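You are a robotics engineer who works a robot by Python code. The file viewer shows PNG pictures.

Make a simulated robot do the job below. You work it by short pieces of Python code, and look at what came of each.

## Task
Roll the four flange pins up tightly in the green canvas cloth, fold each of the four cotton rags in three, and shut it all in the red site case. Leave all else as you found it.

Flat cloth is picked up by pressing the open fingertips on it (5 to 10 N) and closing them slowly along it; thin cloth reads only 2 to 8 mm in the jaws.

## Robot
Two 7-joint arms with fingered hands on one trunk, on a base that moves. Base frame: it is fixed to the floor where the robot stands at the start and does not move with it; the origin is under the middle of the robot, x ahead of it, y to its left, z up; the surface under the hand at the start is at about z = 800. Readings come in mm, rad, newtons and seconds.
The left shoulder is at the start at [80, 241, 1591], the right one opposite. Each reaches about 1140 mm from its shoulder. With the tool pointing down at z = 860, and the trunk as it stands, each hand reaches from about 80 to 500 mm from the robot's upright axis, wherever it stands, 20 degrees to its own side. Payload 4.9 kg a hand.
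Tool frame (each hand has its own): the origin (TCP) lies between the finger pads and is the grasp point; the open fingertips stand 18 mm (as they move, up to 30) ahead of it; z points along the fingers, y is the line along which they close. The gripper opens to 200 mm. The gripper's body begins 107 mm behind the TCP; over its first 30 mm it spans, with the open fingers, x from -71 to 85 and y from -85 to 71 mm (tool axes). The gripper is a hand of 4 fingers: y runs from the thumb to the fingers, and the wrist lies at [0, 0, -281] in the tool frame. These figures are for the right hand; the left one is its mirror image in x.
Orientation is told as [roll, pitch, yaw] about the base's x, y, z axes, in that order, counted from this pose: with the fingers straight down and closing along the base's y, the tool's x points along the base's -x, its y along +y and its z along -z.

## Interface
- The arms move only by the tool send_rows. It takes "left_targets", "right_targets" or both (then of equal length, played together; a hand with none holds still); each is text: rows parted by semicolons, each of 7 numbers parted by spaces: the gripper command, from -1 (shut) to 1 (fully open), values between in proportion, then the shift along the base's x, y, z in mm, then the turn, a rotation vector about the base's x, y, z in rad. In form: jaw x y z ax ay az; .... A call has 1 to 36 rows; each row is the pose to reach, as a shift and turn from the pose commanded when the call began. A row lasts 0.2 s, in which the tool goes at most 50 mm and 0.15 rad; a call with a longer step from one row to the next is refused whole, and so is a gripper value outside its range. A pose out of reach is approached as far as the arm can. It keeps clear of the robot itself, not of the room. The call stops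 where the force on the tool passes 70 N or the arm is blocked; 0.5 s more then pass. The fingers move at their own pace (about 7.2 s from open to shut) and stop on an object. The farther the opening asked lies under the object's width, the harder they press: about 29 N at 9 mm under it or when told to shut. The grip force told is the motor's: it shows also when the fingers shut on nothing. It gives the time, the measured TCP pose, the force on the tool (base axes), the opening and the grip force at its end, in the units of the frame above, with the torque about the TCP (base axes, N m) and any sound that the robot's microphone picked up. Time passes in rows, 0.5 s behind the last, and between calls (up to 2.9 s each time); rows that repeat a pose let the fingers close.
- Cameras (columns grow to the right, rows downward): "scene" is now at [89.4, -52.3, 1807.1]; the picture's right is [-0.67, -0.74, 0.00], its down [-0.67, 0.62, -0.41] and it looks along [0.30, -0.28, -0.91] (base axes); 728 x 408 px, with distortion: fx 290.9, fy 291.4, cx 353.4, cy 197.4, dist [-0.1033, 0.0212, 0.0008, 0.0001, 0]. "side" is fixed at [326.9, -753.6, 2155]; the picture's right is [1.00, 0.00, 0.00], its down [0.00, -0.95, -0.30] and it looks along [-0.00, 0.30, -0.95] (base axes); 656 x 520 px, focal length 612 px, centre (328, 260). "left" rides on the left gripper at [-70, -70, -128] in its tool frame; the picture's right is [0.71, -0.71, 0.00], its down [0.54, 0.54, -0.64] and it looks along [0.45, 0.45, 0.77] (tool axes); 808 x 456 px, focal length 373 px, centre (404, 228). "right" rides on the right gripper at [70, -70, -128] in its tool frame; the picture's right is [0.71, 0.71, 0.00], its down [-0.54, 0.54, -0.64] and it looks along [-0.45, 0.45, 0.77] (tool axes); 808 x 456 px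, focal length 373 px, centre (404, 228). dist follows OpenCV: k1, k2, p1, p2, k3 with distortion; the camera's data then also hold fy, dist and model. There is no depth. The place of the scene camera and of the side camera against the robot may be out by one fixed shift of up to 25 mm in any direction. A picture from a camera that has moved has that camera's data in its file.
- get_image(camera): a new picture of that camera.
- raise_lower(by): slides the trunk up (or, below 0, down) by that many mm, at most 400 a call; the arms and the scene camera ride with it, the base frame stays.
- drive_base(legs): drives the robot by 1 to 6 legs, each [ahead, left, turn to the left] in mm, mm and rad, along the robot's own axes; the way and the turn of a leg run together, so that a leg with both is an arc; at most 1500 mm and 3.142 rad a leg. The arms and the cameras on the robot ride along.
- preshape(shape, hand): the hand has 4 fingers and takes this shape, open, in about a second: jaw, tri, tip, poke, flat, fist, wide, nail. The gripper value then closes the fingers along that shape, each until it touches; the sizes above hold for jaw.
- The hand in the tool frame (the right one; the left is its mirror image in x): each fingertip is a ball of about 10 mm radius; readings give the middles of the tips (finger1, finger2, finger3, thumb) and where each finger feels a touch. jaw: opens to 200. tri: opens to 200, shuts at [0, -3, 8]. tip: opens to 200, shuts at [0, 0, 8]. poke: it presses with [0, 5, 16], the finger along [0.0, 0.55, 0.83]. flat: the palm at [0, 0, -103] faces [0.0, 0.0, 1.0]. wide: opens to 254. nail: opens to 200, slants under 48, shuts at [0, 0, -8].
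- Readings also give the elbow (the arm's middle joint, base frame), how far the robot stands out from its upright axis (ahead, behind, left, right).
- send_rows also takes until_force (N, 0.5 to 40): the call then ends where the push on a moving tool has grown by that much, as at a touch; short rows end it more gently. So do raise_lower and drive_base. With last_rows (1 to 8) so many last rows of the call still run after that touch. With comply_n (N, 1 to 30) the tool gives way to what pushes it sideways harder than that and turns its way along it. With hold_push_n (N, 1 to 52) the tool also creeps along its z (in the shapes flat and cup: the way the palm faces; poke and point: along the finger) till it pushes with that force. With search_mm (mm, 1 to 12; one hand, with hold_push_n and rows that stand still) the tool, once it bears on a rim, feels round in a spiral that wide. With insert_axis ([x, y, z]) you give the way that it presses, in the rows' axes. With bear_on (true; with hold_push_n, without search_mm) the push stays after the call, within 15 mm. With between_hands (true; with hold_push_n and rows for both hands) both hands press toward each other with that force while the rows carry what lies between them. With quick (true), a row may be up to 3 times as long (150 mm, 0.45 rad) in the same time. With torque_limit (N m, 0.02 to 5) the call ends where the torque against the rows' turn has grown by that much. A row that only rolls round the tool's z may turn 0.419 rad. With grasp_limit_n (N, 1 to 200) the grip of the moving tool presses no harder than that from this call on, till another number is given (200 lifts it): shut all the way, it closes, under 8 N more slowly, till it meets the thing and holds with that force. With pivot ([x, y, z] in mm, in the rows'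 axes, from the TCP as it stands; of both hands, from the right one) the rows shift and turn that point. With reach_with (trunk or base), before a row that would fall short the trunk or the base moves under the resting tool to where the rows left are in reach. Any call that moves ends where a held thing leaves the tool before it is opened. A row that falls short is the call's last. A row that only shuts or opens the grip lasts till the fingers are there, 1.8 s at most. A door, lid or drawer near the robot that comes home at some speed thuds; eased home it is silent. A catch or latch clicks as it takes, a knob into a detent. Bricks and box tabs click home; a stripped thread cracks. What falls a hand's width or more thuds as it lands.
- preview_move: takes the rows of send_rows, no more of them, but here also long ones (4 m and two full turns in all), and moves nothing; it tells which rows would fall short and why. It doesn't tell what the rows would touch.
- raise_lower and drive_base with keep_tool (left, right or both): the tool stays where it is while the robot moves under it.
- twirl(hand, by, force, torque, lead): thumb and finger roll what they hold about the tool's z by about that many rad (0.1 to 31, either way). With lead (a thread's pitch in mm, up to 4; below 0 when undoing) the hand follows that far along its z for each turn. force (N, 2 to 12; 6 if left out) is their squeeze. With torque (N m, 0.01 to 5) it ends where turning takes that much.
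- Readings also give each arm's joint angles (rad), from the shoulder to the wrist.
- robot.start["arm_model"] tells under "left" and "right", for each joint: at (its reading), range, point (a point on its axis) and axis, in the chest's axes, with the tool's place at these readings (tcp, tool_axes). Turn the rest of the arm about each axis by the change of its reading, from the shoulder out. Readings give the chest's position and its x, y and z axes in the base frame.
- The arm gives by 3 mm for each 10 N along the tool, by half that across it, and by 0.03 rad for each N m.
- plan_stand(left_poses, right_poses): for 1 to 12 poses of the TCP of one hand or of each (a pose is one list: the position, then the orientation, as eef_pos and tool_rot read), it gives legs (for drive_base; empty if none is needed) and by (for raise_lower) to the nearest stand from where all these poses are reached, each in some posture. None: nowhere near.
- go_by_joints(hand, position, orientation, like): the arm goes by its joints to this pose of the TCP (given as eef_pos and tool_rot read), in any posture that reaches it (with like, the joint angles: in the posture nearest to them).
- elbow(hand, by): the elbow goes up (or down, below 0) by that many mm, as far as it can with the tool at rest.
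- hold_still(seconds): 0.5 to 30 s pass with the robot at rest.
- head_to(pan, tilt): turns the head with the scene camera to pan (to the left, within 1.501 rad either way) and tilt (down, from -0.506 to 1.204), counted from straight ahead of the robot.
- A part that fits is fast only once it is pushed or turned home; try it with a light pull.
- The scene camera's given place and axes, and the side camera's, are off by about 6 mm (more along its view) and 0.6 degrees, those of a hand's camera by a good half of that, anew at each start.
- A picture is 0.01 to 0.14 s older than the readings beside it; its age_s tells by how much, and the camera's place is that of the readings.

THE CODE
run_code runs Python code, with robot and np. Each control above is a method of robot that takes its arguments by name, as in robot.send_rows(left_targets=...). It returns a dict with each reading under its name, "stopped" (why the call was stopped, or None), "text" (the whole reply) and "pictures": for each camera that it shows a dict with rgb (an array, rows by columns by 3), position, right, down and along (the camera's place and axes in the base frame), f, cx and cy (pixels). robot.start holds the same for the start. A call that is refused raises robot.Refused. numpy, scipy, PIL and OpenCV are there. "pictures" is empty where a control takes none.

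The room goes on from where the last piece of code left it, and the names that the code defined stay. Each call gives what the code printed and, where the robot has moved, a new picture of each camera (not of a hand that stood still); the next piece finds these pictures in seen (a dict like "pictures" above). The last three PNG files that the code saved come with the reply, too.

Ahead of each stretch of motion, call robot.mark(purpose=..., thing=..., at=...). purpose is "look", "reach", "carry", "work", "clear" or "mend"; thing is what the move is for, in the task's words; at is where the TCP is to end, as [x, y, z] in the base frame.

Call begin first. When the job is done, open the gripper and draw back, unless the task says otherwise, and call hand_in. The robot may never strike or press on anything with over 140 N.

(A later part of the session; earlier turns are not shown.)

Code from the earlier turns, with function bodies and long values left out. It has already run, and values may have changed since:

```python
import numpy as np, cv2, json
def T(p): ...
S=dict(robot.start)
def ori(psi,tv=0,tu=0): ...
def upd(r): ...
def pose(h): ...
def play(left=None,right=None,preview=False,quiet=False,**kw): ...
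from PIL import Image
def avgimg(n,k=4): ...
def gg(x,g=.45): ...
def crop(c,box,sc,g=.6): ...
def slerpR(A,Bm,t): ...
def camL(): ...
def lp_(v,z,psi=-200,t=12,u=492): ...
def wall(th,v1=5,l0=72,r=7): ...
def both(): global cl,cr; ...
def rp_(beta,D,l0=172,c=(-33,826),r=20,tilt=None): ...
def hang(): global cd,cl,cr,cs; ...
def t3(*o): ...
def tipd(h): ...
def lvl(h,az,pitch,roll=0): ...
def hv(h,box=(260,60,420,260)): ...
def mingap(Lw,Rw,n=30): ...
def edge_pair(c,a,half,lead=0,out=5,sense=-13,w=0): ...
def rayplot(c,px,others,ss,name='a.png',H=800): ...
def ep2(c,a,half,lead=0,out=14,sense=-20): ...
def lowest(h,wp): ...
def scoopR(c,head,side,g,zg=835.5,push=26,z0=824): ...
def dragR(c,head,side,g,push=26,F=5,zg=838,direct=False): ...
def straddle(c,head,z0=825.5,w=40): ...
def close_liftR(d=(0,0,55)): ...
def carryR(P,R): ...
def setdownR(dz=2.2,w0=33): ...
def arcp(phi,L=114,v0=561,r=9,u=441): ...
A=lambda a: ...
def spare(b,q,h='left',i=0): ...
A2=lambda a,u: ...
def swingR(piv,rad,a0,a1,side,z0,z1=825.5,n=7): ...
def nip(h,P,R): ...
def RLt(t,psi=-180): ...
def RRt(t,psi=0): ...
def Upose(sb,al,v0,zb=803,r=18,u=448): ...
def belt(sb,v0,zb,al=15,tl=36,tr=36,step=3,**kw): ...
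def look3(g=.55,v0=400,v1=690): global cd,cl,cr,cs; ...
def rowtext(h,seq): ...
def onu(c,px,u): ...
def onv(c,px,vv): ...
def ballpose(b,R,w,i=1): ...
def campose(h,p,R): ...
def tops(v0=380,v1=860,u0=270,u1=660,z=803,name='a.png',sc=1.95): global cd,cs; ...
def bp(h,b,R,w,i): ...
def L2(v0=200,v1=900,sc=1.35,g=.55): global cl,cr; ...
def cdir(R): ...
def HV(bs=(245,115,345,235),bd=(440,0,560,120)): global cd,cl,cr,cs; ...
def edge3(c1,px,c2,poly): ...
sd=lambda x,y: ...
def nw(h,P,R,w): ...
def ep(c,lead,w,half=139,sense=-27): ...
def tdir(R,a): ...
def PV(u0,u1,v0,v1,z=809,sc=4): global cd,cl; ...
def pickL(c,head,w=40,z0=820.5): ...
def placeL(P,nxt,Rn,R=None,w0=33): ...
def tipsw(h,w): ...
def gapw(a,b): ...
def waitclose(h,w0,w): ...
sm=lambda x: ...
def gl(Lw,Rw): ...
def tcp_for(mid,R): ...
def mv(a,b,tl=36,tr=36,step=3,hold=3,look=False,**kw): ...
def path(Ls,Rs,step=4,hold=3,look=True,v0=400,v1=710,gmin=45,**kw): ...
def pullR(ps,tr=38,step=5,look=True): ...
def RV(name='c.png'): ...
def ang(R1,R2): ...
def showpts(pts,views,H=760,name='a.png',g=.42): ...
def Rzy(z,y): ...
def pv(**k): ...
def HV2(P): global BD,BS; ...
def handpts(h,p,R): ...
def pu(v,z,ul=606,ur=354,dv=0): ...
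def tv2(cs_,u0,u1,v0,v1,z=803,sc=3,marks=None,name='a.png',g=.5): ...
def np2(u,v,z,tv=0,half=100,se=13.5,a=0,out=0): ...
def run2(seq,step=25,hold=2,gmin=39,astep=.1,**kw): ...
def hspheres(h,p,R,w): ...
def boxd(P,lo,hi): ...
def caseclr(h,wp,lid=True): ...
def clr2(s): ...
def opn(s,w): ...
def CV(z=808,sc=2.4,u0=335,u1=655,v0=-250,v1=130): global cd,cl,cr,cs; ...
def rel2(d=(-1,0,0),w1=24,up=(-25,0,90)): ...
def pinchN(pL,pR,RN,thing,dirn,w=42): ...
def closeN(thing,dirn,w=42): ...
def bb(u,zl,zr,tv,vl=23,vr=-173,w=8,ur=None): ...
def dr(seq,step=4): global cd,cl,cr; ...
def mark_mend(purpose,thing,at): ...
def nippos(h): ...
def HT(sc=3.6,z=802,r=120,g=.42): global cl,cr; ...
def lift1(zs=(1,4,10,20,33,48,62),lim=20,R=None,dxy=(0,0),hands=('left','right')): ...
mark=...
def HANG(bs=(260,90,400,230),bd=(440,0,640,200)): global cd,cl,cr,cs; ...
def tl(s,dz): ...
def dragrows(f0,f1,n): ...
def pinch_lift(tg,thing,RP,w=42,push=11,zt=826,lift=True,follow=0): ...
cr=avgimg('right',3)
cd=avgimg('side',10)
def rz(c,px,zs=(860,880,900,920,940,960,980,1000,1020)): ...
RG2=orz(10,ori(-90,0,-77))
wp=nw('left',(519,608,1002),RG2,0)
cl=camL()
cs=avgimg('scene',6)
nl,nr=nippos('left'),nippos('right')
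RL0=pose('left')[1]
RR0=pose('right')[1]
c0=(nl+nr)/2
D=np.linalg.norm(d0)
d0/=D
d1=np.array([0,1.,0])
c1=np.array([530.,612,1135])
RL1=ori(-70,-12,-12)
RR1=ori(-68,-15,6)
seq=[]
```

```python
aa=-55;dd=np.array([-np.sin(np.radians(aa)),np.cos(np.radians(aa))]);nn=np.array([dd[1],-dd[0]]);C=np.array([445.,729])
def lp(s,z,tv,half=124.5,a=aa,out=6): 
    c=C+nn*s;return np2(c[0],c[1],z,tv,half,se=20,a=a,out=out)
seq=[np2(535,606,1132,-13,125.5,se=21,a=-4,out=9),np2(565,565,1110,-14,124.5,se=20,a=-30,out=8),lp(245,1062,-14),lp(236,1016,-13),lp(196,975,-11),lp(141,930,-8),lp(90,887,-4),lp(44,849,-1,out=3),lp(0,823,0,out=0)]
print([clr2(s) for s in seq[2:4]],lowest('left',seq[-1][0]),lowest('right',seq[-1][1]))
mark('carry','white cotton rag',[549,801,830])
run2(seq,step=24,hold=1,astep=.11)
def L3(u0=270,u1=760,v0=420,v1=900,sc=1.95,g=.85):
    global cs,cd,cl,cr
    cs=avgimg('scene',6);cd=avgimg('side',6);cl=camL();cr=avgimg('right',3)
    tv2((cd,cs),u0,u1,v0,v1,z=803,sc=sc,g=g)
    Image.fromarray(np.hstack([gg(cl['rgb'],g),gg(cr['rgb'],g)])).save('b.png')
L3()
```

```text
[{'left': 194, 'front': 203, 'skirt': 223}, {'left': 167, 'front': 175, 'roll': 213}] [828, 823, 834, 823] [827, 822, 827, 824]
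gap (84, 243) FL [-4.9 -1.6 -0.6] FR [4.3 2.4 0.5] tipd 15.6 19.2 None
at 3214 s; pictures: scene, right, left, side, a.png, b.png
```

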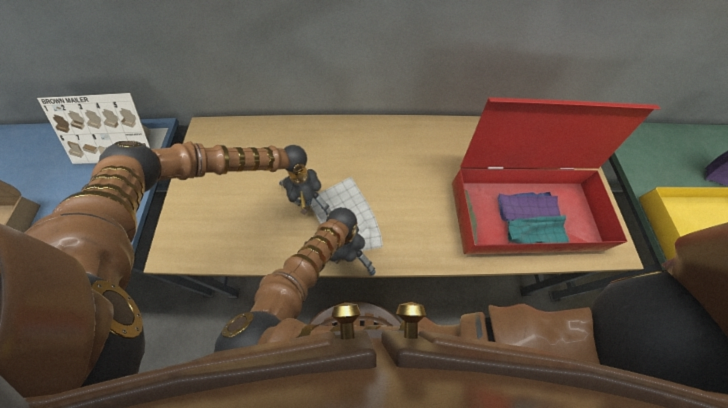

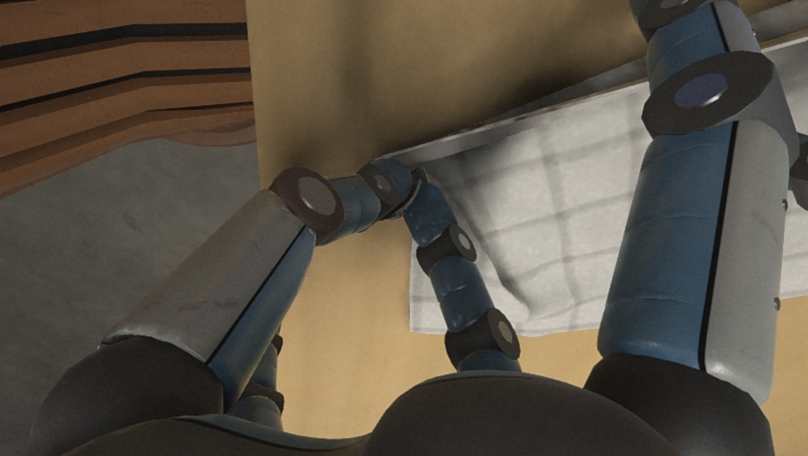

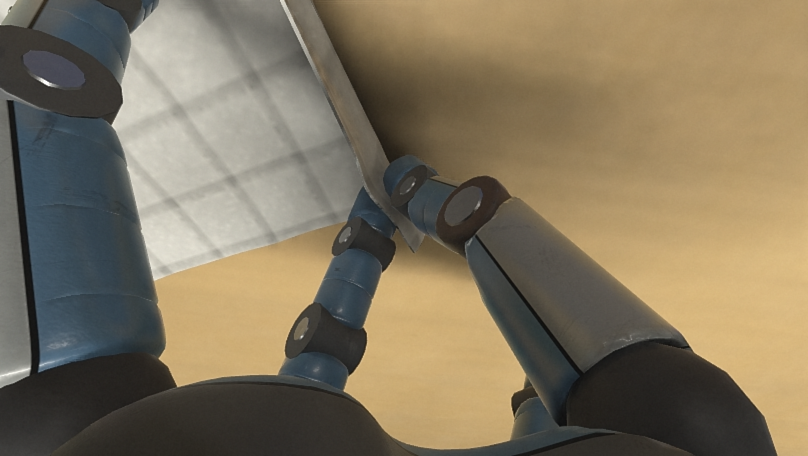

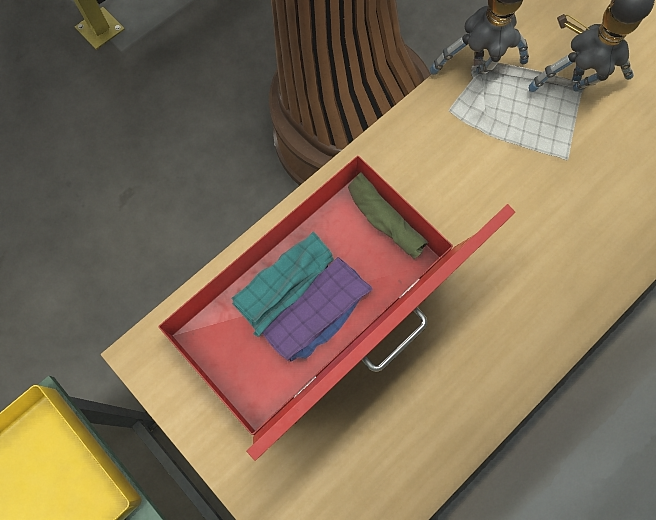

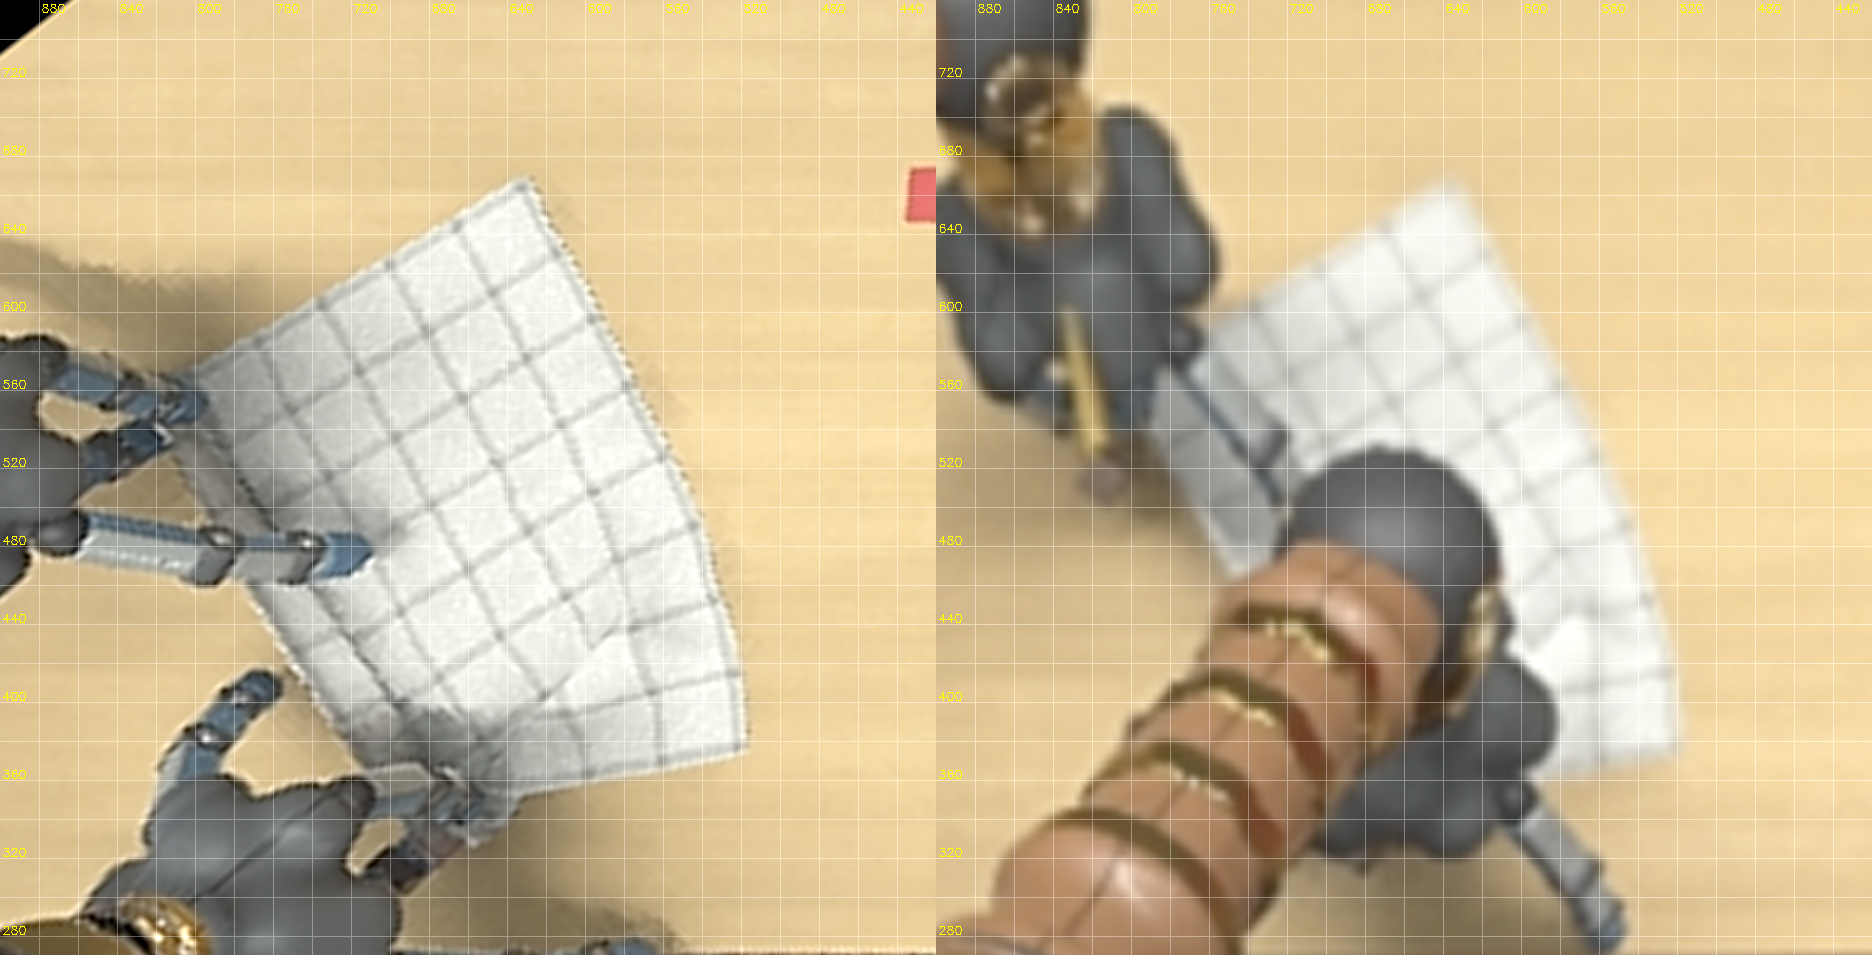

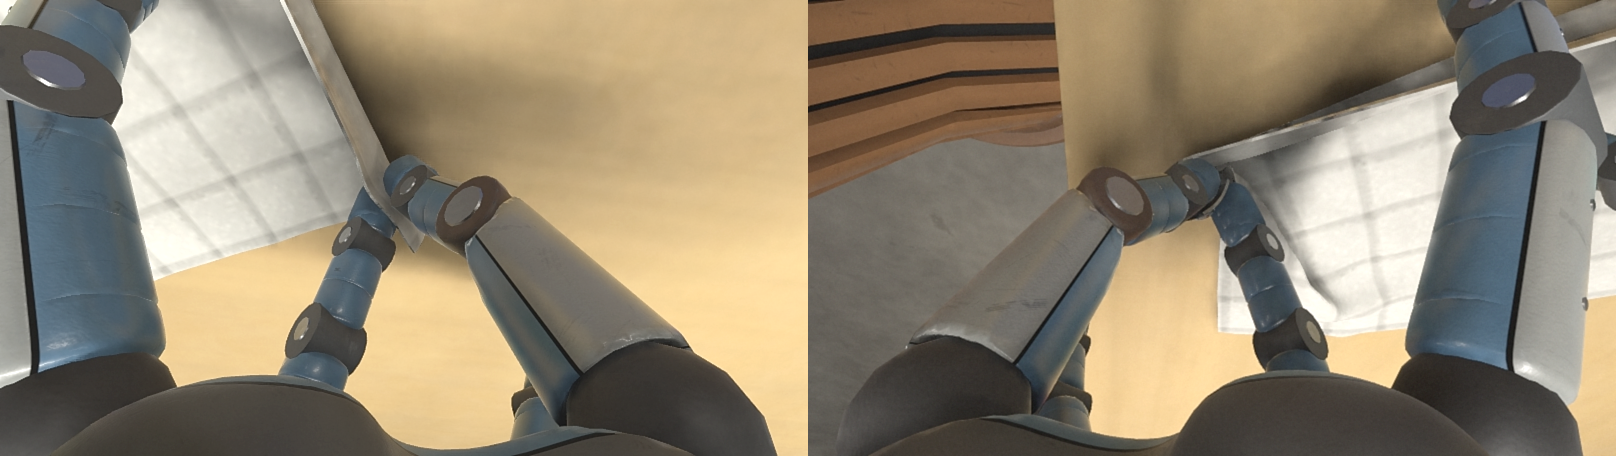

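```python
s1=[lp(-8,823,-16,half=123.5,out=0),lp(-16,823,-32,half=123,out=0)]
print(lowest('left',s1[-1][0]),[hspheres(h,*s1[-1][i])[0][:,2].__sub__(hspheres(h,*s1[-1][i])[1]).min().round() for i,h in enumerate(('left','right'))])
mark('clear','white cotton rag',[500,850,880])
s2=[opn(lp(s,z,-32,half=123,out=0),w) for s,z,w in ((-20,824,8),(-26,827,18),(-38,830,24),(-54,836,26),(-66,856,30),(-66,885,36))]
print([[ (hspheres(h,*s[i])[0][:,2]-hspheres(h,*s[i])[1]).min().round() for i,h in enumerate(('left','right'))] for s in s2])
Lw=[s[0] for s in s1+s2];Rw=[s[1] for s in s1+s2];print(min(mingap(Lw,Rw)),pv(left=Lw,right=Rw,sync=True))
```

```text
[849, 827, 809, 819] [np.float64(796.0), np.float64(796.0)]
[[np.float64(806.0), np.float64(806.0)], [np.float64(809.0), np.float64(809.0)], [np.float64(812.0), np.float64(812.0)], [np.float64(818.0), np.float64(818.0)], [np.float64(837.0), np.float64(837.0)], [np.float64(864.0), np.float64(864.0)]]
(82, 249) OK
at 3214 s; pictures: scene, side
```

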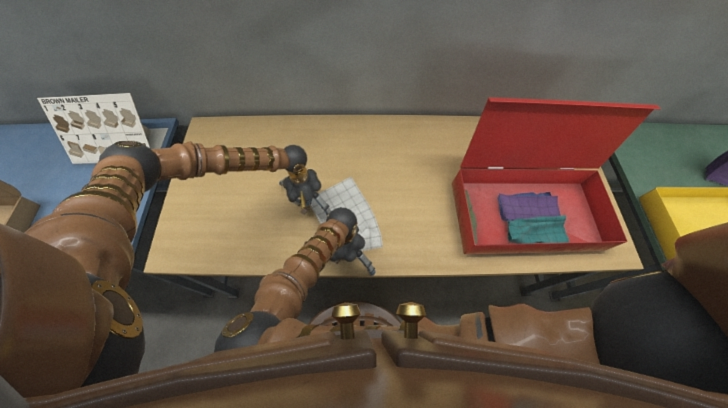

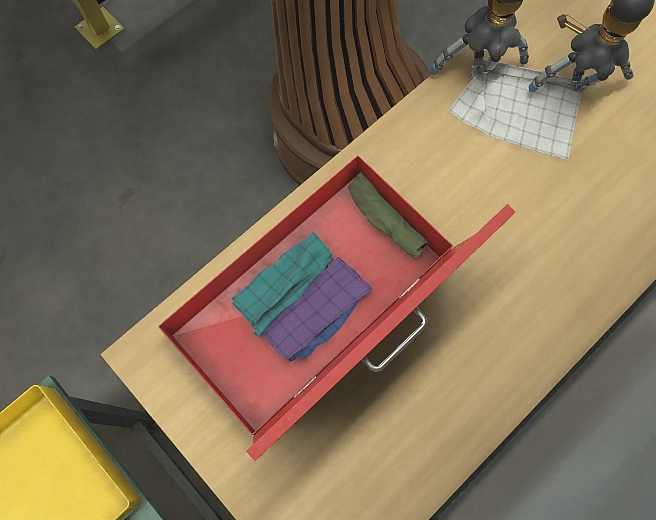

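```python
s1=[lp(-8,826,-16,half=123.5,out=0),lp(-14,830,-31,half=123,out=0)]
s2=[opn(lp(s,z,-32,half=123,out=0),w) for s,z,w in ((-19,830,8),(-26,828,18),(-38,828,24),(-54,834,26),(-66,856,30),(-66,885,36))]
mark('clear','white cotton rag',[500,850,890])
run2(s1+s2,step=10,hold=0,astep=.08)
L3()
```

```text
gap (82, 249) FL [ 0.1  0.5 -1.1] FR [-0.6  1.7 -1. ] tipd 55.0 56.1 None
at 3219 s; pictures: scene, right, left, side, a.png, b.png
```

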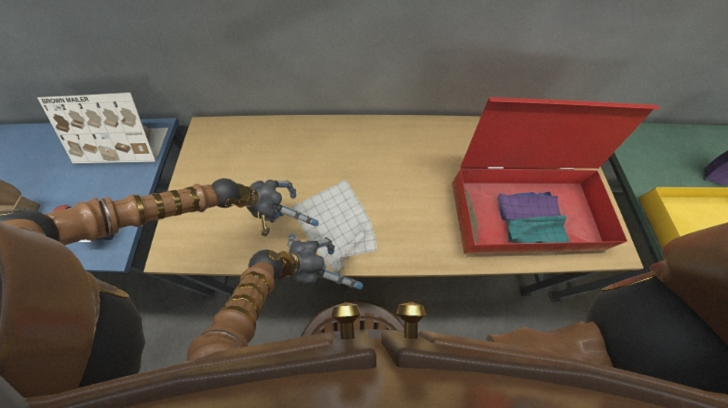

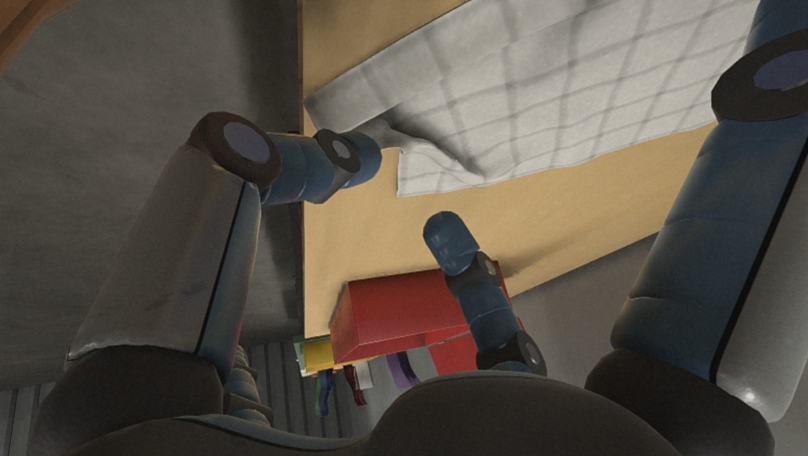

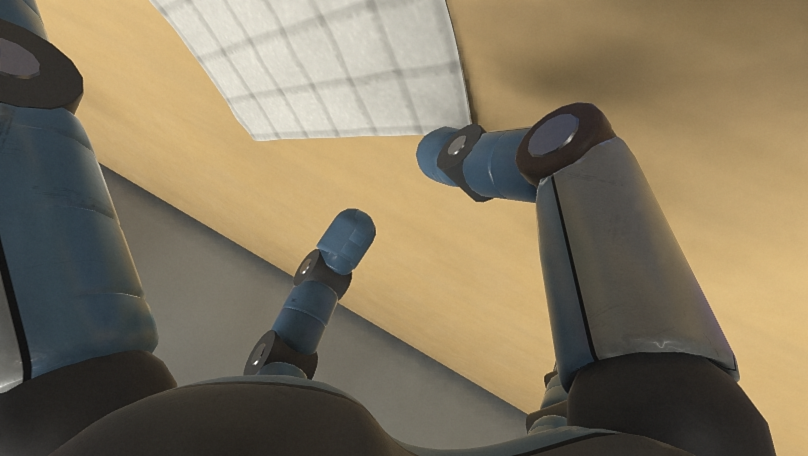

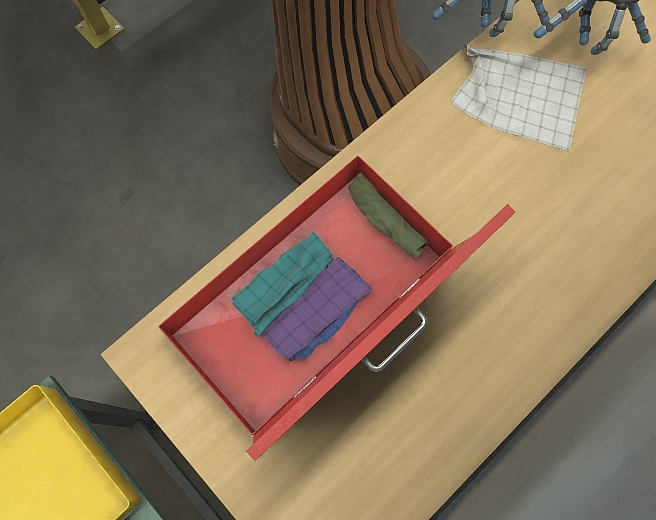

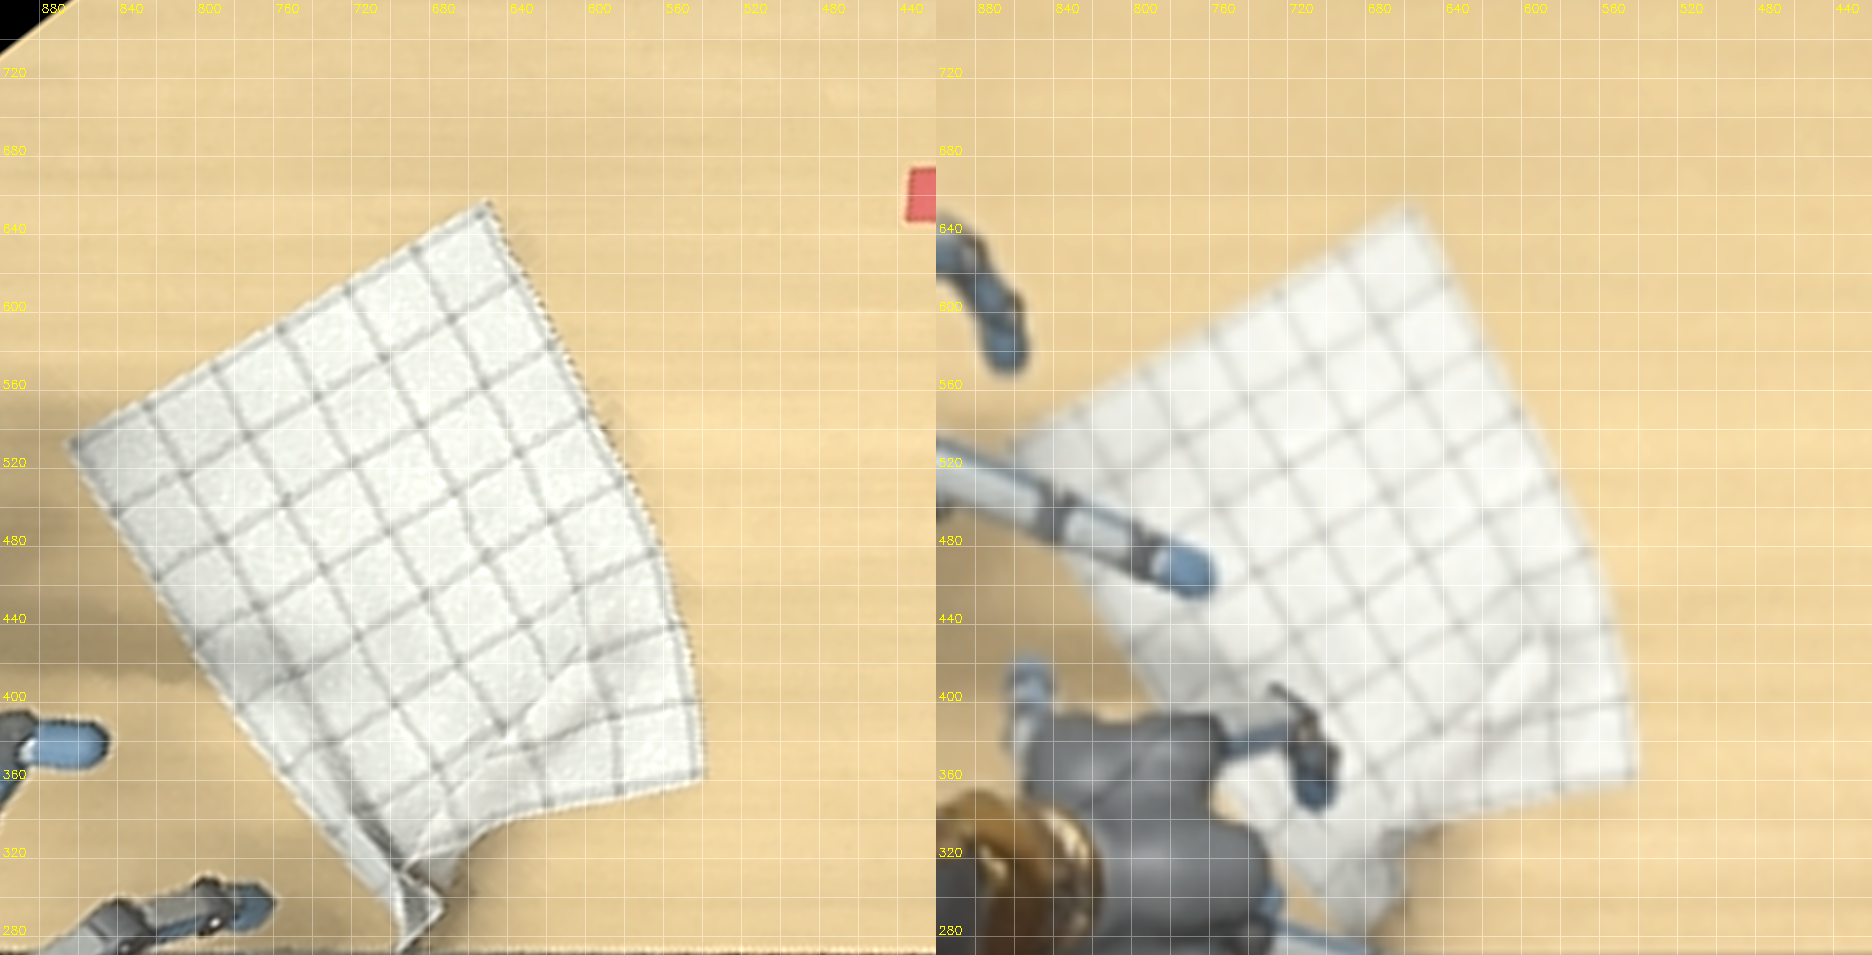

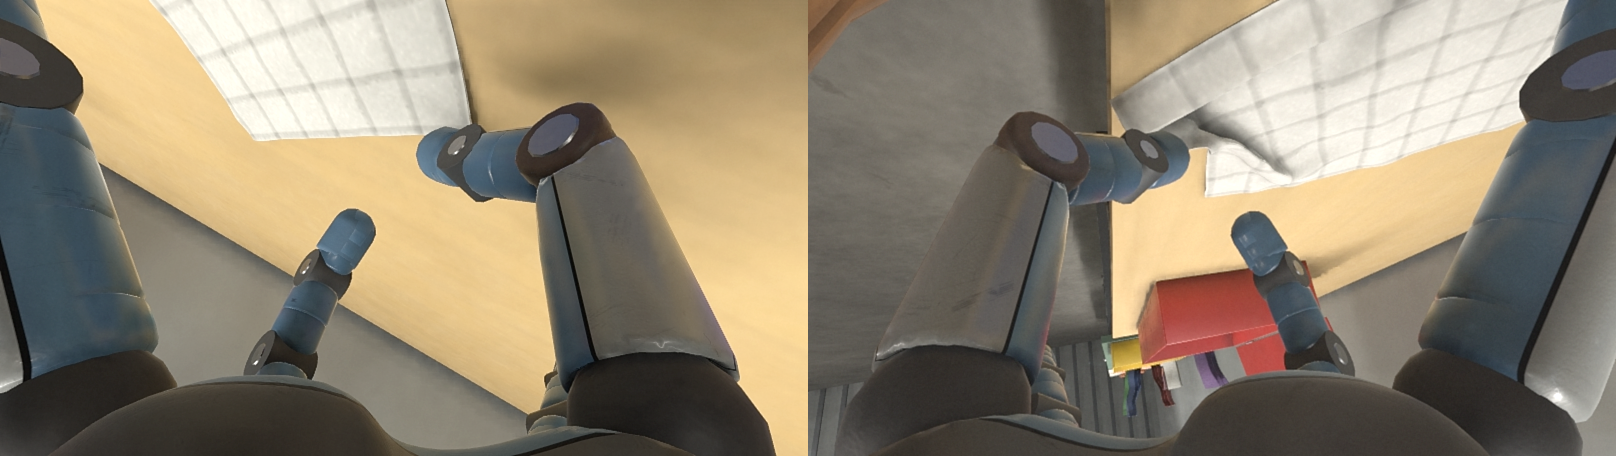

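```python
print(T(S['right_elbow']),T(pose('left')[0]),T(pose('right')[0]))
RP=ori(-47.1,0,0);PL=np.array([458.7,790]);PR=np.array([554.,620.])
seq=[((np.array([505.,920,915]),ori(-118,0,-18),38),(np.array([335.,610,925]),ori(-116,0,-18),38)),
     ((np.array([470.,940,915]),ori(-85,0,-6),42),(np.array([450.,540,925]),ori(-85,0,-6),42)),
     ((np.array([430.,880,890]),ori(-52,0,0),42),(np.array([570.,560,895]),ori(-52,0,0),42)),
     ((np.r_[PL,848],RP,42),(np.r_[PR,848],RP,42))]
Lw=[s[0] for s in seq];Rw=[s[1] for s in seq];print(min(mingap(Lw,Rw)),pv(left=Lw,right=Rw,sync=True))
mark('reach','white cotton rag',[*PL,820])
run2(seq,step=40,hold=0,astep=.135)
HT(r=125,sc=3.45,g=.9)
```

```text
[ -48.   785.9 1449. ] [505.5 859.1 894.4] [302.  715.7 893.9]
(43, 194) right hand would fall short: row 2, 3, 4, 5, 6, 7, 8, 9, 10, 11, 12, 13, 14, 15, 16, 17 (row 2: the arm would meet the other arm; short by 18.0 mm and 0.052 rad; another posture of the arm reaches the last pose; with reach_with the robot looks for a place from
Traceback (most recent call last):
  File "code727", line 9, in <module>
    run2(seq,step=40,hold=0,astep=.135)
    ~~~~^^^^^^^^^^^^^^^^^^^^^^^^^^^^^^^
  File "code638", line 7, in run2
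    assert g[0]>=gmin and s=='OK',(g,s)
           ^^^^^^^^^^^^^^^^^^^^^^
AssertionError: ((43, 194), 'right hand would fall short: row 2, 3, 4, 5, 6, 7, 8, 9, 10, 11, 12, 13, 14, 15, 16, 17 (row 2: the arm would meet the other arm; short by 18.0 mm and 0.052 rad; another posture of the arm reaches the last pose; with reach_with the robot looks for a place from')
at 3219 s; pictures: scene, side
```

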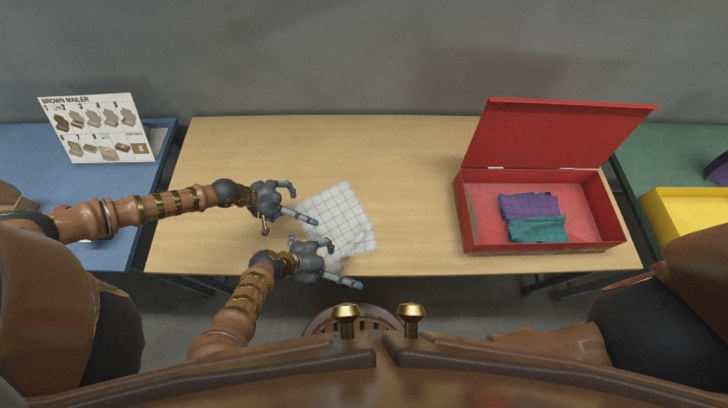

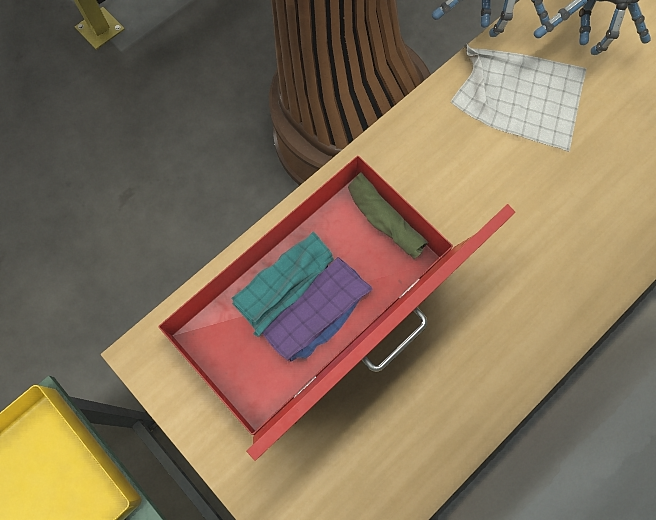

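```python
print(S['right_joints'] if 'right_joints' in S else [k for k in S if 'joint' in k])
mark('reach','white cotton rag',[*PR,820])
r=robot.elbow(hand='right',by=-200);upd(r);print(r.get('stopped'),T(S['right_elbow']),T(pose('right')[0]));print(r['text'][-400:])
print(pv(left=Lw,right=Rw,sync=True))
```

```text
['left_joint angles', 'right_joint angles', "left joints allow a turn about the tool's z of", "right joints allow a turn about the tool's z of"]
None [ -48.   785.9 1449. ] [301.8 715.9 894. ]
613, 1.349]
right_elbow: [540.0, 573.0, 1449.0]
right hand out of reach, approached as far as the arm can: row 1
trunk travel left (down, up): [-619.0, 221.0]
robot x, y, heading: [413.1, 450.5, -0.813]
stands out: [650.0, 300.0, 690.0, 330.0]
chest position: [420.4, 454.0, 1600.2]
chest axes: [[0.6876, -0.7261, -0.0021], [0.7261, 0.6876, -0.0034], [0.0039, 0.0008, 1.0]]
head pan, tilt: [0.0, 1.1]
right hand would fall short: row 2, 3, 4, 5, 6, 7, 8, 9, 10, 11, 12, 13, 14, 15, 16, 17 (row 2: the arm would meet the other arm; short by 18.0 mm and 0.052 rad; another posture of the arm reaches the last pose; with reach_with the robot looks for a place from
at 3220 s; pictures: scene, side
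```

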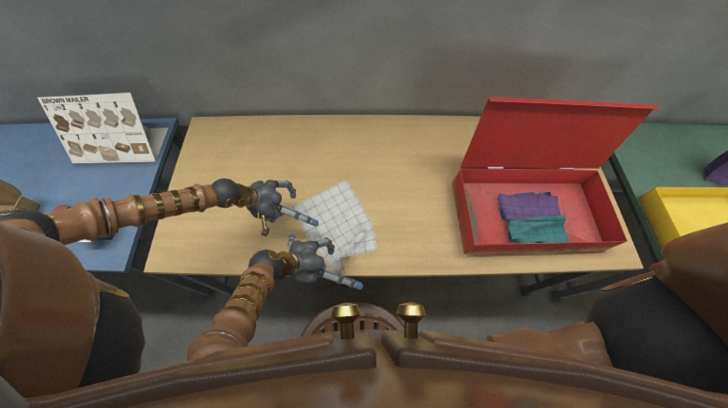

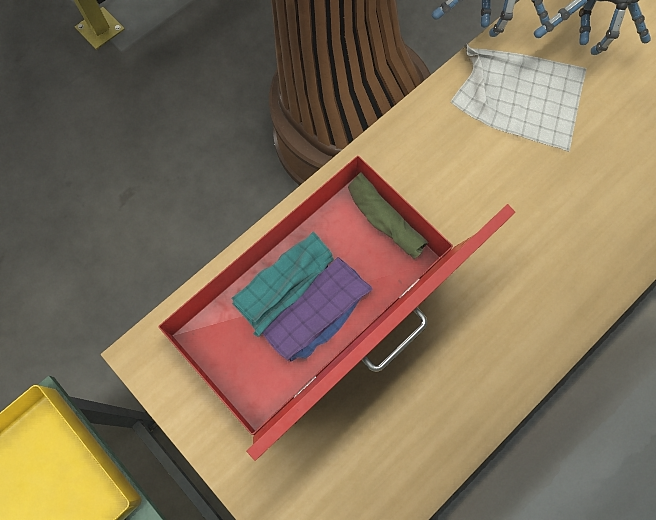

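```python
print(S['right_joint angles'],S['left_joint angles'],T(S['left_elbow']))
R0r=pose('right')[1];p0=T(pose('right')[0])
for nm,w in {'a':[(p0+[30,-100,0],R0r,36)],'b':[(p0+[80,-60,-5],R0r,36)],'c':[(p0+[0,-110,-10],R0r,36)],'d':[(np.array([335.,610,890]),ori(-116,0,-18),38)],
 'e':[(p0+[60,-110,-5],ori(-116,0,-25),38),(np.array([450.,540,900]),ori(-85,0,-6),42),(np.array([570.,560,895]),ori(-52,0,0),42)]}.items():
    print(nm,pv(right=w))
print('left only',pv(left=Lw[:2]))
```

```text
[-1.829, 1.297, 2.426, 1.515, -2.105, -0.613, 1.349] [1.225, 1.145, -2.36, 1.747, 0.934, -0.415, 0.272] [ 192.4 1215.8 1389. ]
a OK
b OK
c OK
d right hand would fall short: row 2, 3 (row 2: the arm would meet the other arm; short by 15.0 mm and 0.052 rad; another posture of the arm reaches the last pose; with reach_with the robot looks for a place from which the rows are in reach)
e right hand would fall short: row 2 (row 2: the arm would meet the other arm; short by 11.0 mm and 0.035 rad; another posture of the arm reaches the last pose; with reach_with the robot looks for a place from which the rows are in reach)
left only OK
at 3220 s; pictures: scene, side
```

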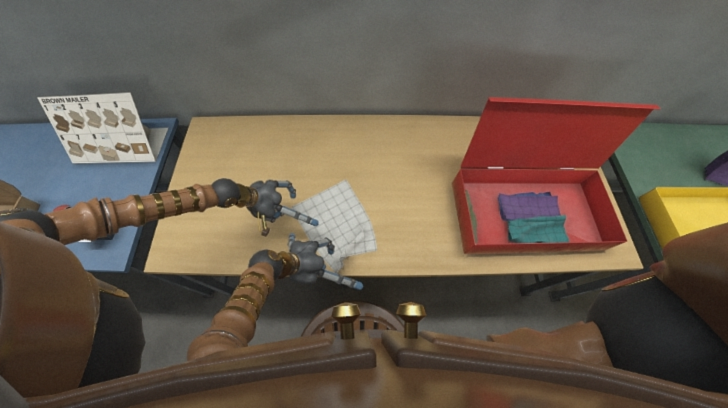

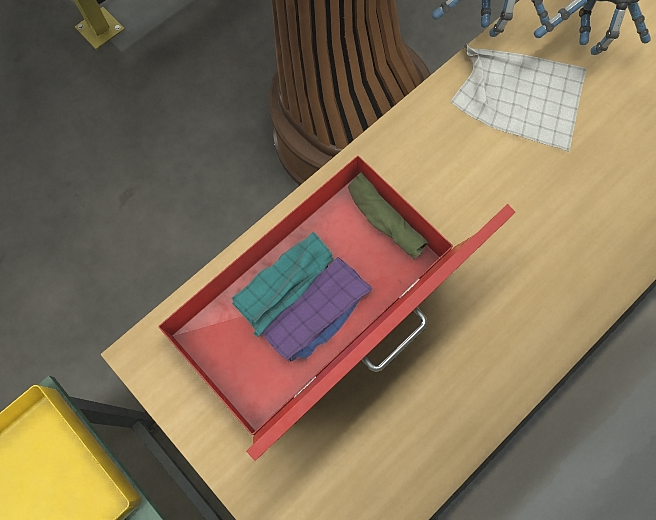

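```python
R0l=pose('left')[1];q0=T(pose('left')[0])
for d_ in ([110,-130,5],[140,-150,10],[160,-180,10]):
    seq=[((q0+[-5,50,15],R0l,38),(p0+d_,R0r,38)),
     ((np.array([470.,940,915]),slerpR(R0l,RP,.5),42),(np.array([520.,510,915]),slerpR(R0r,RP,.5),42)),
     ((np.array([430.,880,890]),slerpR(R0l,RP,.94),42),(np.array([580.,555,895]),slerpR(R0r,RP,.94),42)),
     ((np.r_[PL,848],RP,42),(np.r_[PR,848],RP,42))]
    Lw=[s[0] for s in seq];Rw=[s[1] for s in seq];s_=pv(left=Lw,right=Rw,sync=True);print(d_,min(mingap(Lw,Rw)),s_)
    if s_=='OK':break
```

```text
[110, -130, 5] (15, 276) OK
at 3220 s; pictures: scene, side
```

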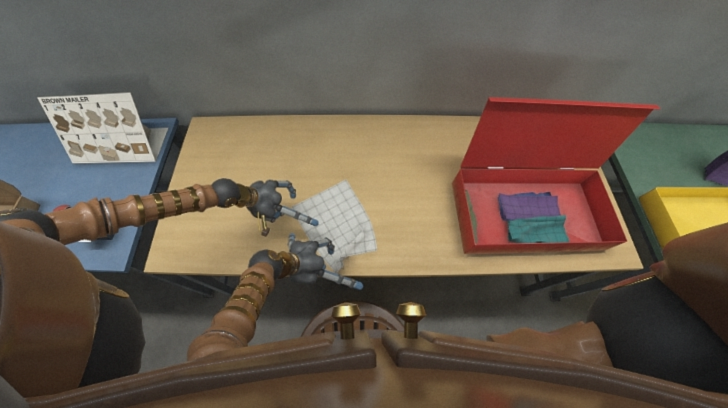

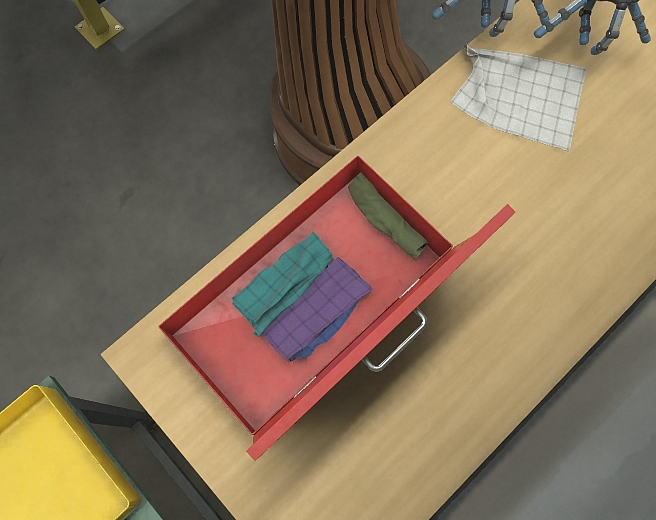

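```python
done=False
for dl in ([70,50,15],[100,50,15],[130,40,15]):
    seq=[((q0+dl,R0l,38),(p0+[100,-135,5],R0r,38)),
     ((np.array([520.,945,915]),slerpR(R0l,RP,.5),42),(np.array([510.,510,915]),slerpR(R0r,RP,.5),42)),
     ((np.array([435.,880,890]),slerpR(R0l,RP,.94),42),(np.array([580.,555,895]),slerpR(R0r,RP,.94),42)),
     ((np.r_[PL,848],RP,42),(np.r_[PR,848],RP,42))]
    Lw=[s[0] for s in seq];Rw=[s[1] for s in seq];g_=min(mingap(Lw,Rw,60));s_=pv(left=Lw,right=Rw,sync=True);print(dl,g_,s_)
    if s_=='OK' and g_[0]>=41:
        mark('reach','white cotton rag',[*PL,820]);run2(seq,step=40,hold=0,astep=.135);done=True;break
if done: print(T(S['right_elbow']));HT(r=125,sc=3.45,g=.9)
```

```text
[70, 50, 15] (39, 301) left hand would fall short: row 5 (row 5: the arm would meet the other arm; short by 9.0 mm and 0.017 rad; another posture of the arm reaches the last pose; with reach_with the robot looks for a place from which the rows are in reach)
[100, 50, 15] (43, 194) left hand would fall short: row 5 (row 5: the arm would meet the other arm; short by 11.0 mm and 0.017 rad; another posture of the arm reaches the last pose; with reach_with the robot looks for a place from which the rows are in reach)
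[130, 40, 15] (43, 194) left hand would fall short: row 4, 5 (row 4: the arm would meet the other arm; short by 13.0 mm and 0.0 rad; another posture of the arm reaches the last pose; with reach_with the robot looks for a place from which the rows are in reach)
at 3220 s; pictures: scene, side
```

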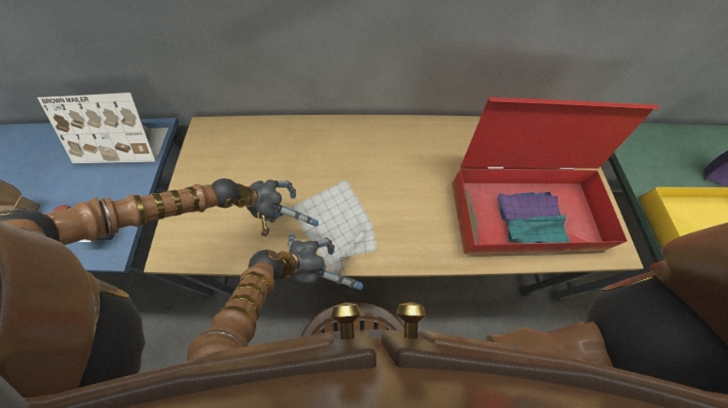

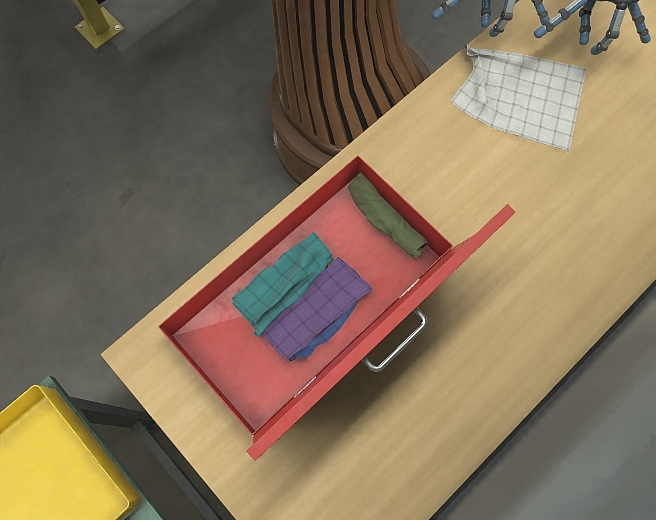

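```python
done=False
for dl,dr_ in (([0,0,0],[-20,-150,0]),([0,0,0],[0,-150,0]),([0,20,50],[20,-150,0]),([-5,40,70],[60,-150,0]),([0,0,0],[-40,-160,0])):
    seq=[((q0+dl,R0l,38),(p0+dr_,R0r,38)),
     ((q0+dl+np.array([0,40,10]),slerpR(R0l,RP,.1),40),(np.array([400.,500,905]),slerpR(R0r,RP,.1),40)),
     ((np.array([490.,935,925]),slerpR(R0l,RP,.55),42),(np.array([520.,500,915]),slerpR(R0r,RP,.55),42)),
     ((np.array([435.,880,890]),slerpR(R0l,RP,.94),42),(np.array([580.,555,895]),slerpR(R0r,RP,.94),42)),
     ((np.r_[PL,848],RP,42),(np.r_[PR,848],RP,42))]
    Lw=[s[0] for s in seq];Rw=[s[1] for s in seq];g_=min(mingap(Lw,Rw,60));s_=pv(left=Lw,right=Rw,sync=True);print(dl,dr_,g_,s_[:110])
    if s_=='OK' and g_[0]>=41:
        mark('reach','white cotton rag',[*PL,820]);run2(seq,step=40,hold=0,astep=.135);done=True;break
if done: print(T(S['right_elbow']));HT(r=125,sc=3.45,g=.9)
```

```text
[0, 0, 0] [-20, -150, 0] (43, 194) OK
gap (43, 194) FL [ 0.4  1.8 -1. ] FR [ 0.1 -1.3  0.1] tipd 60.3 60.1 None
[ 170.   667.5 1292. ]
at 3225 s; pictures: scene, right, left, side, a.png
```

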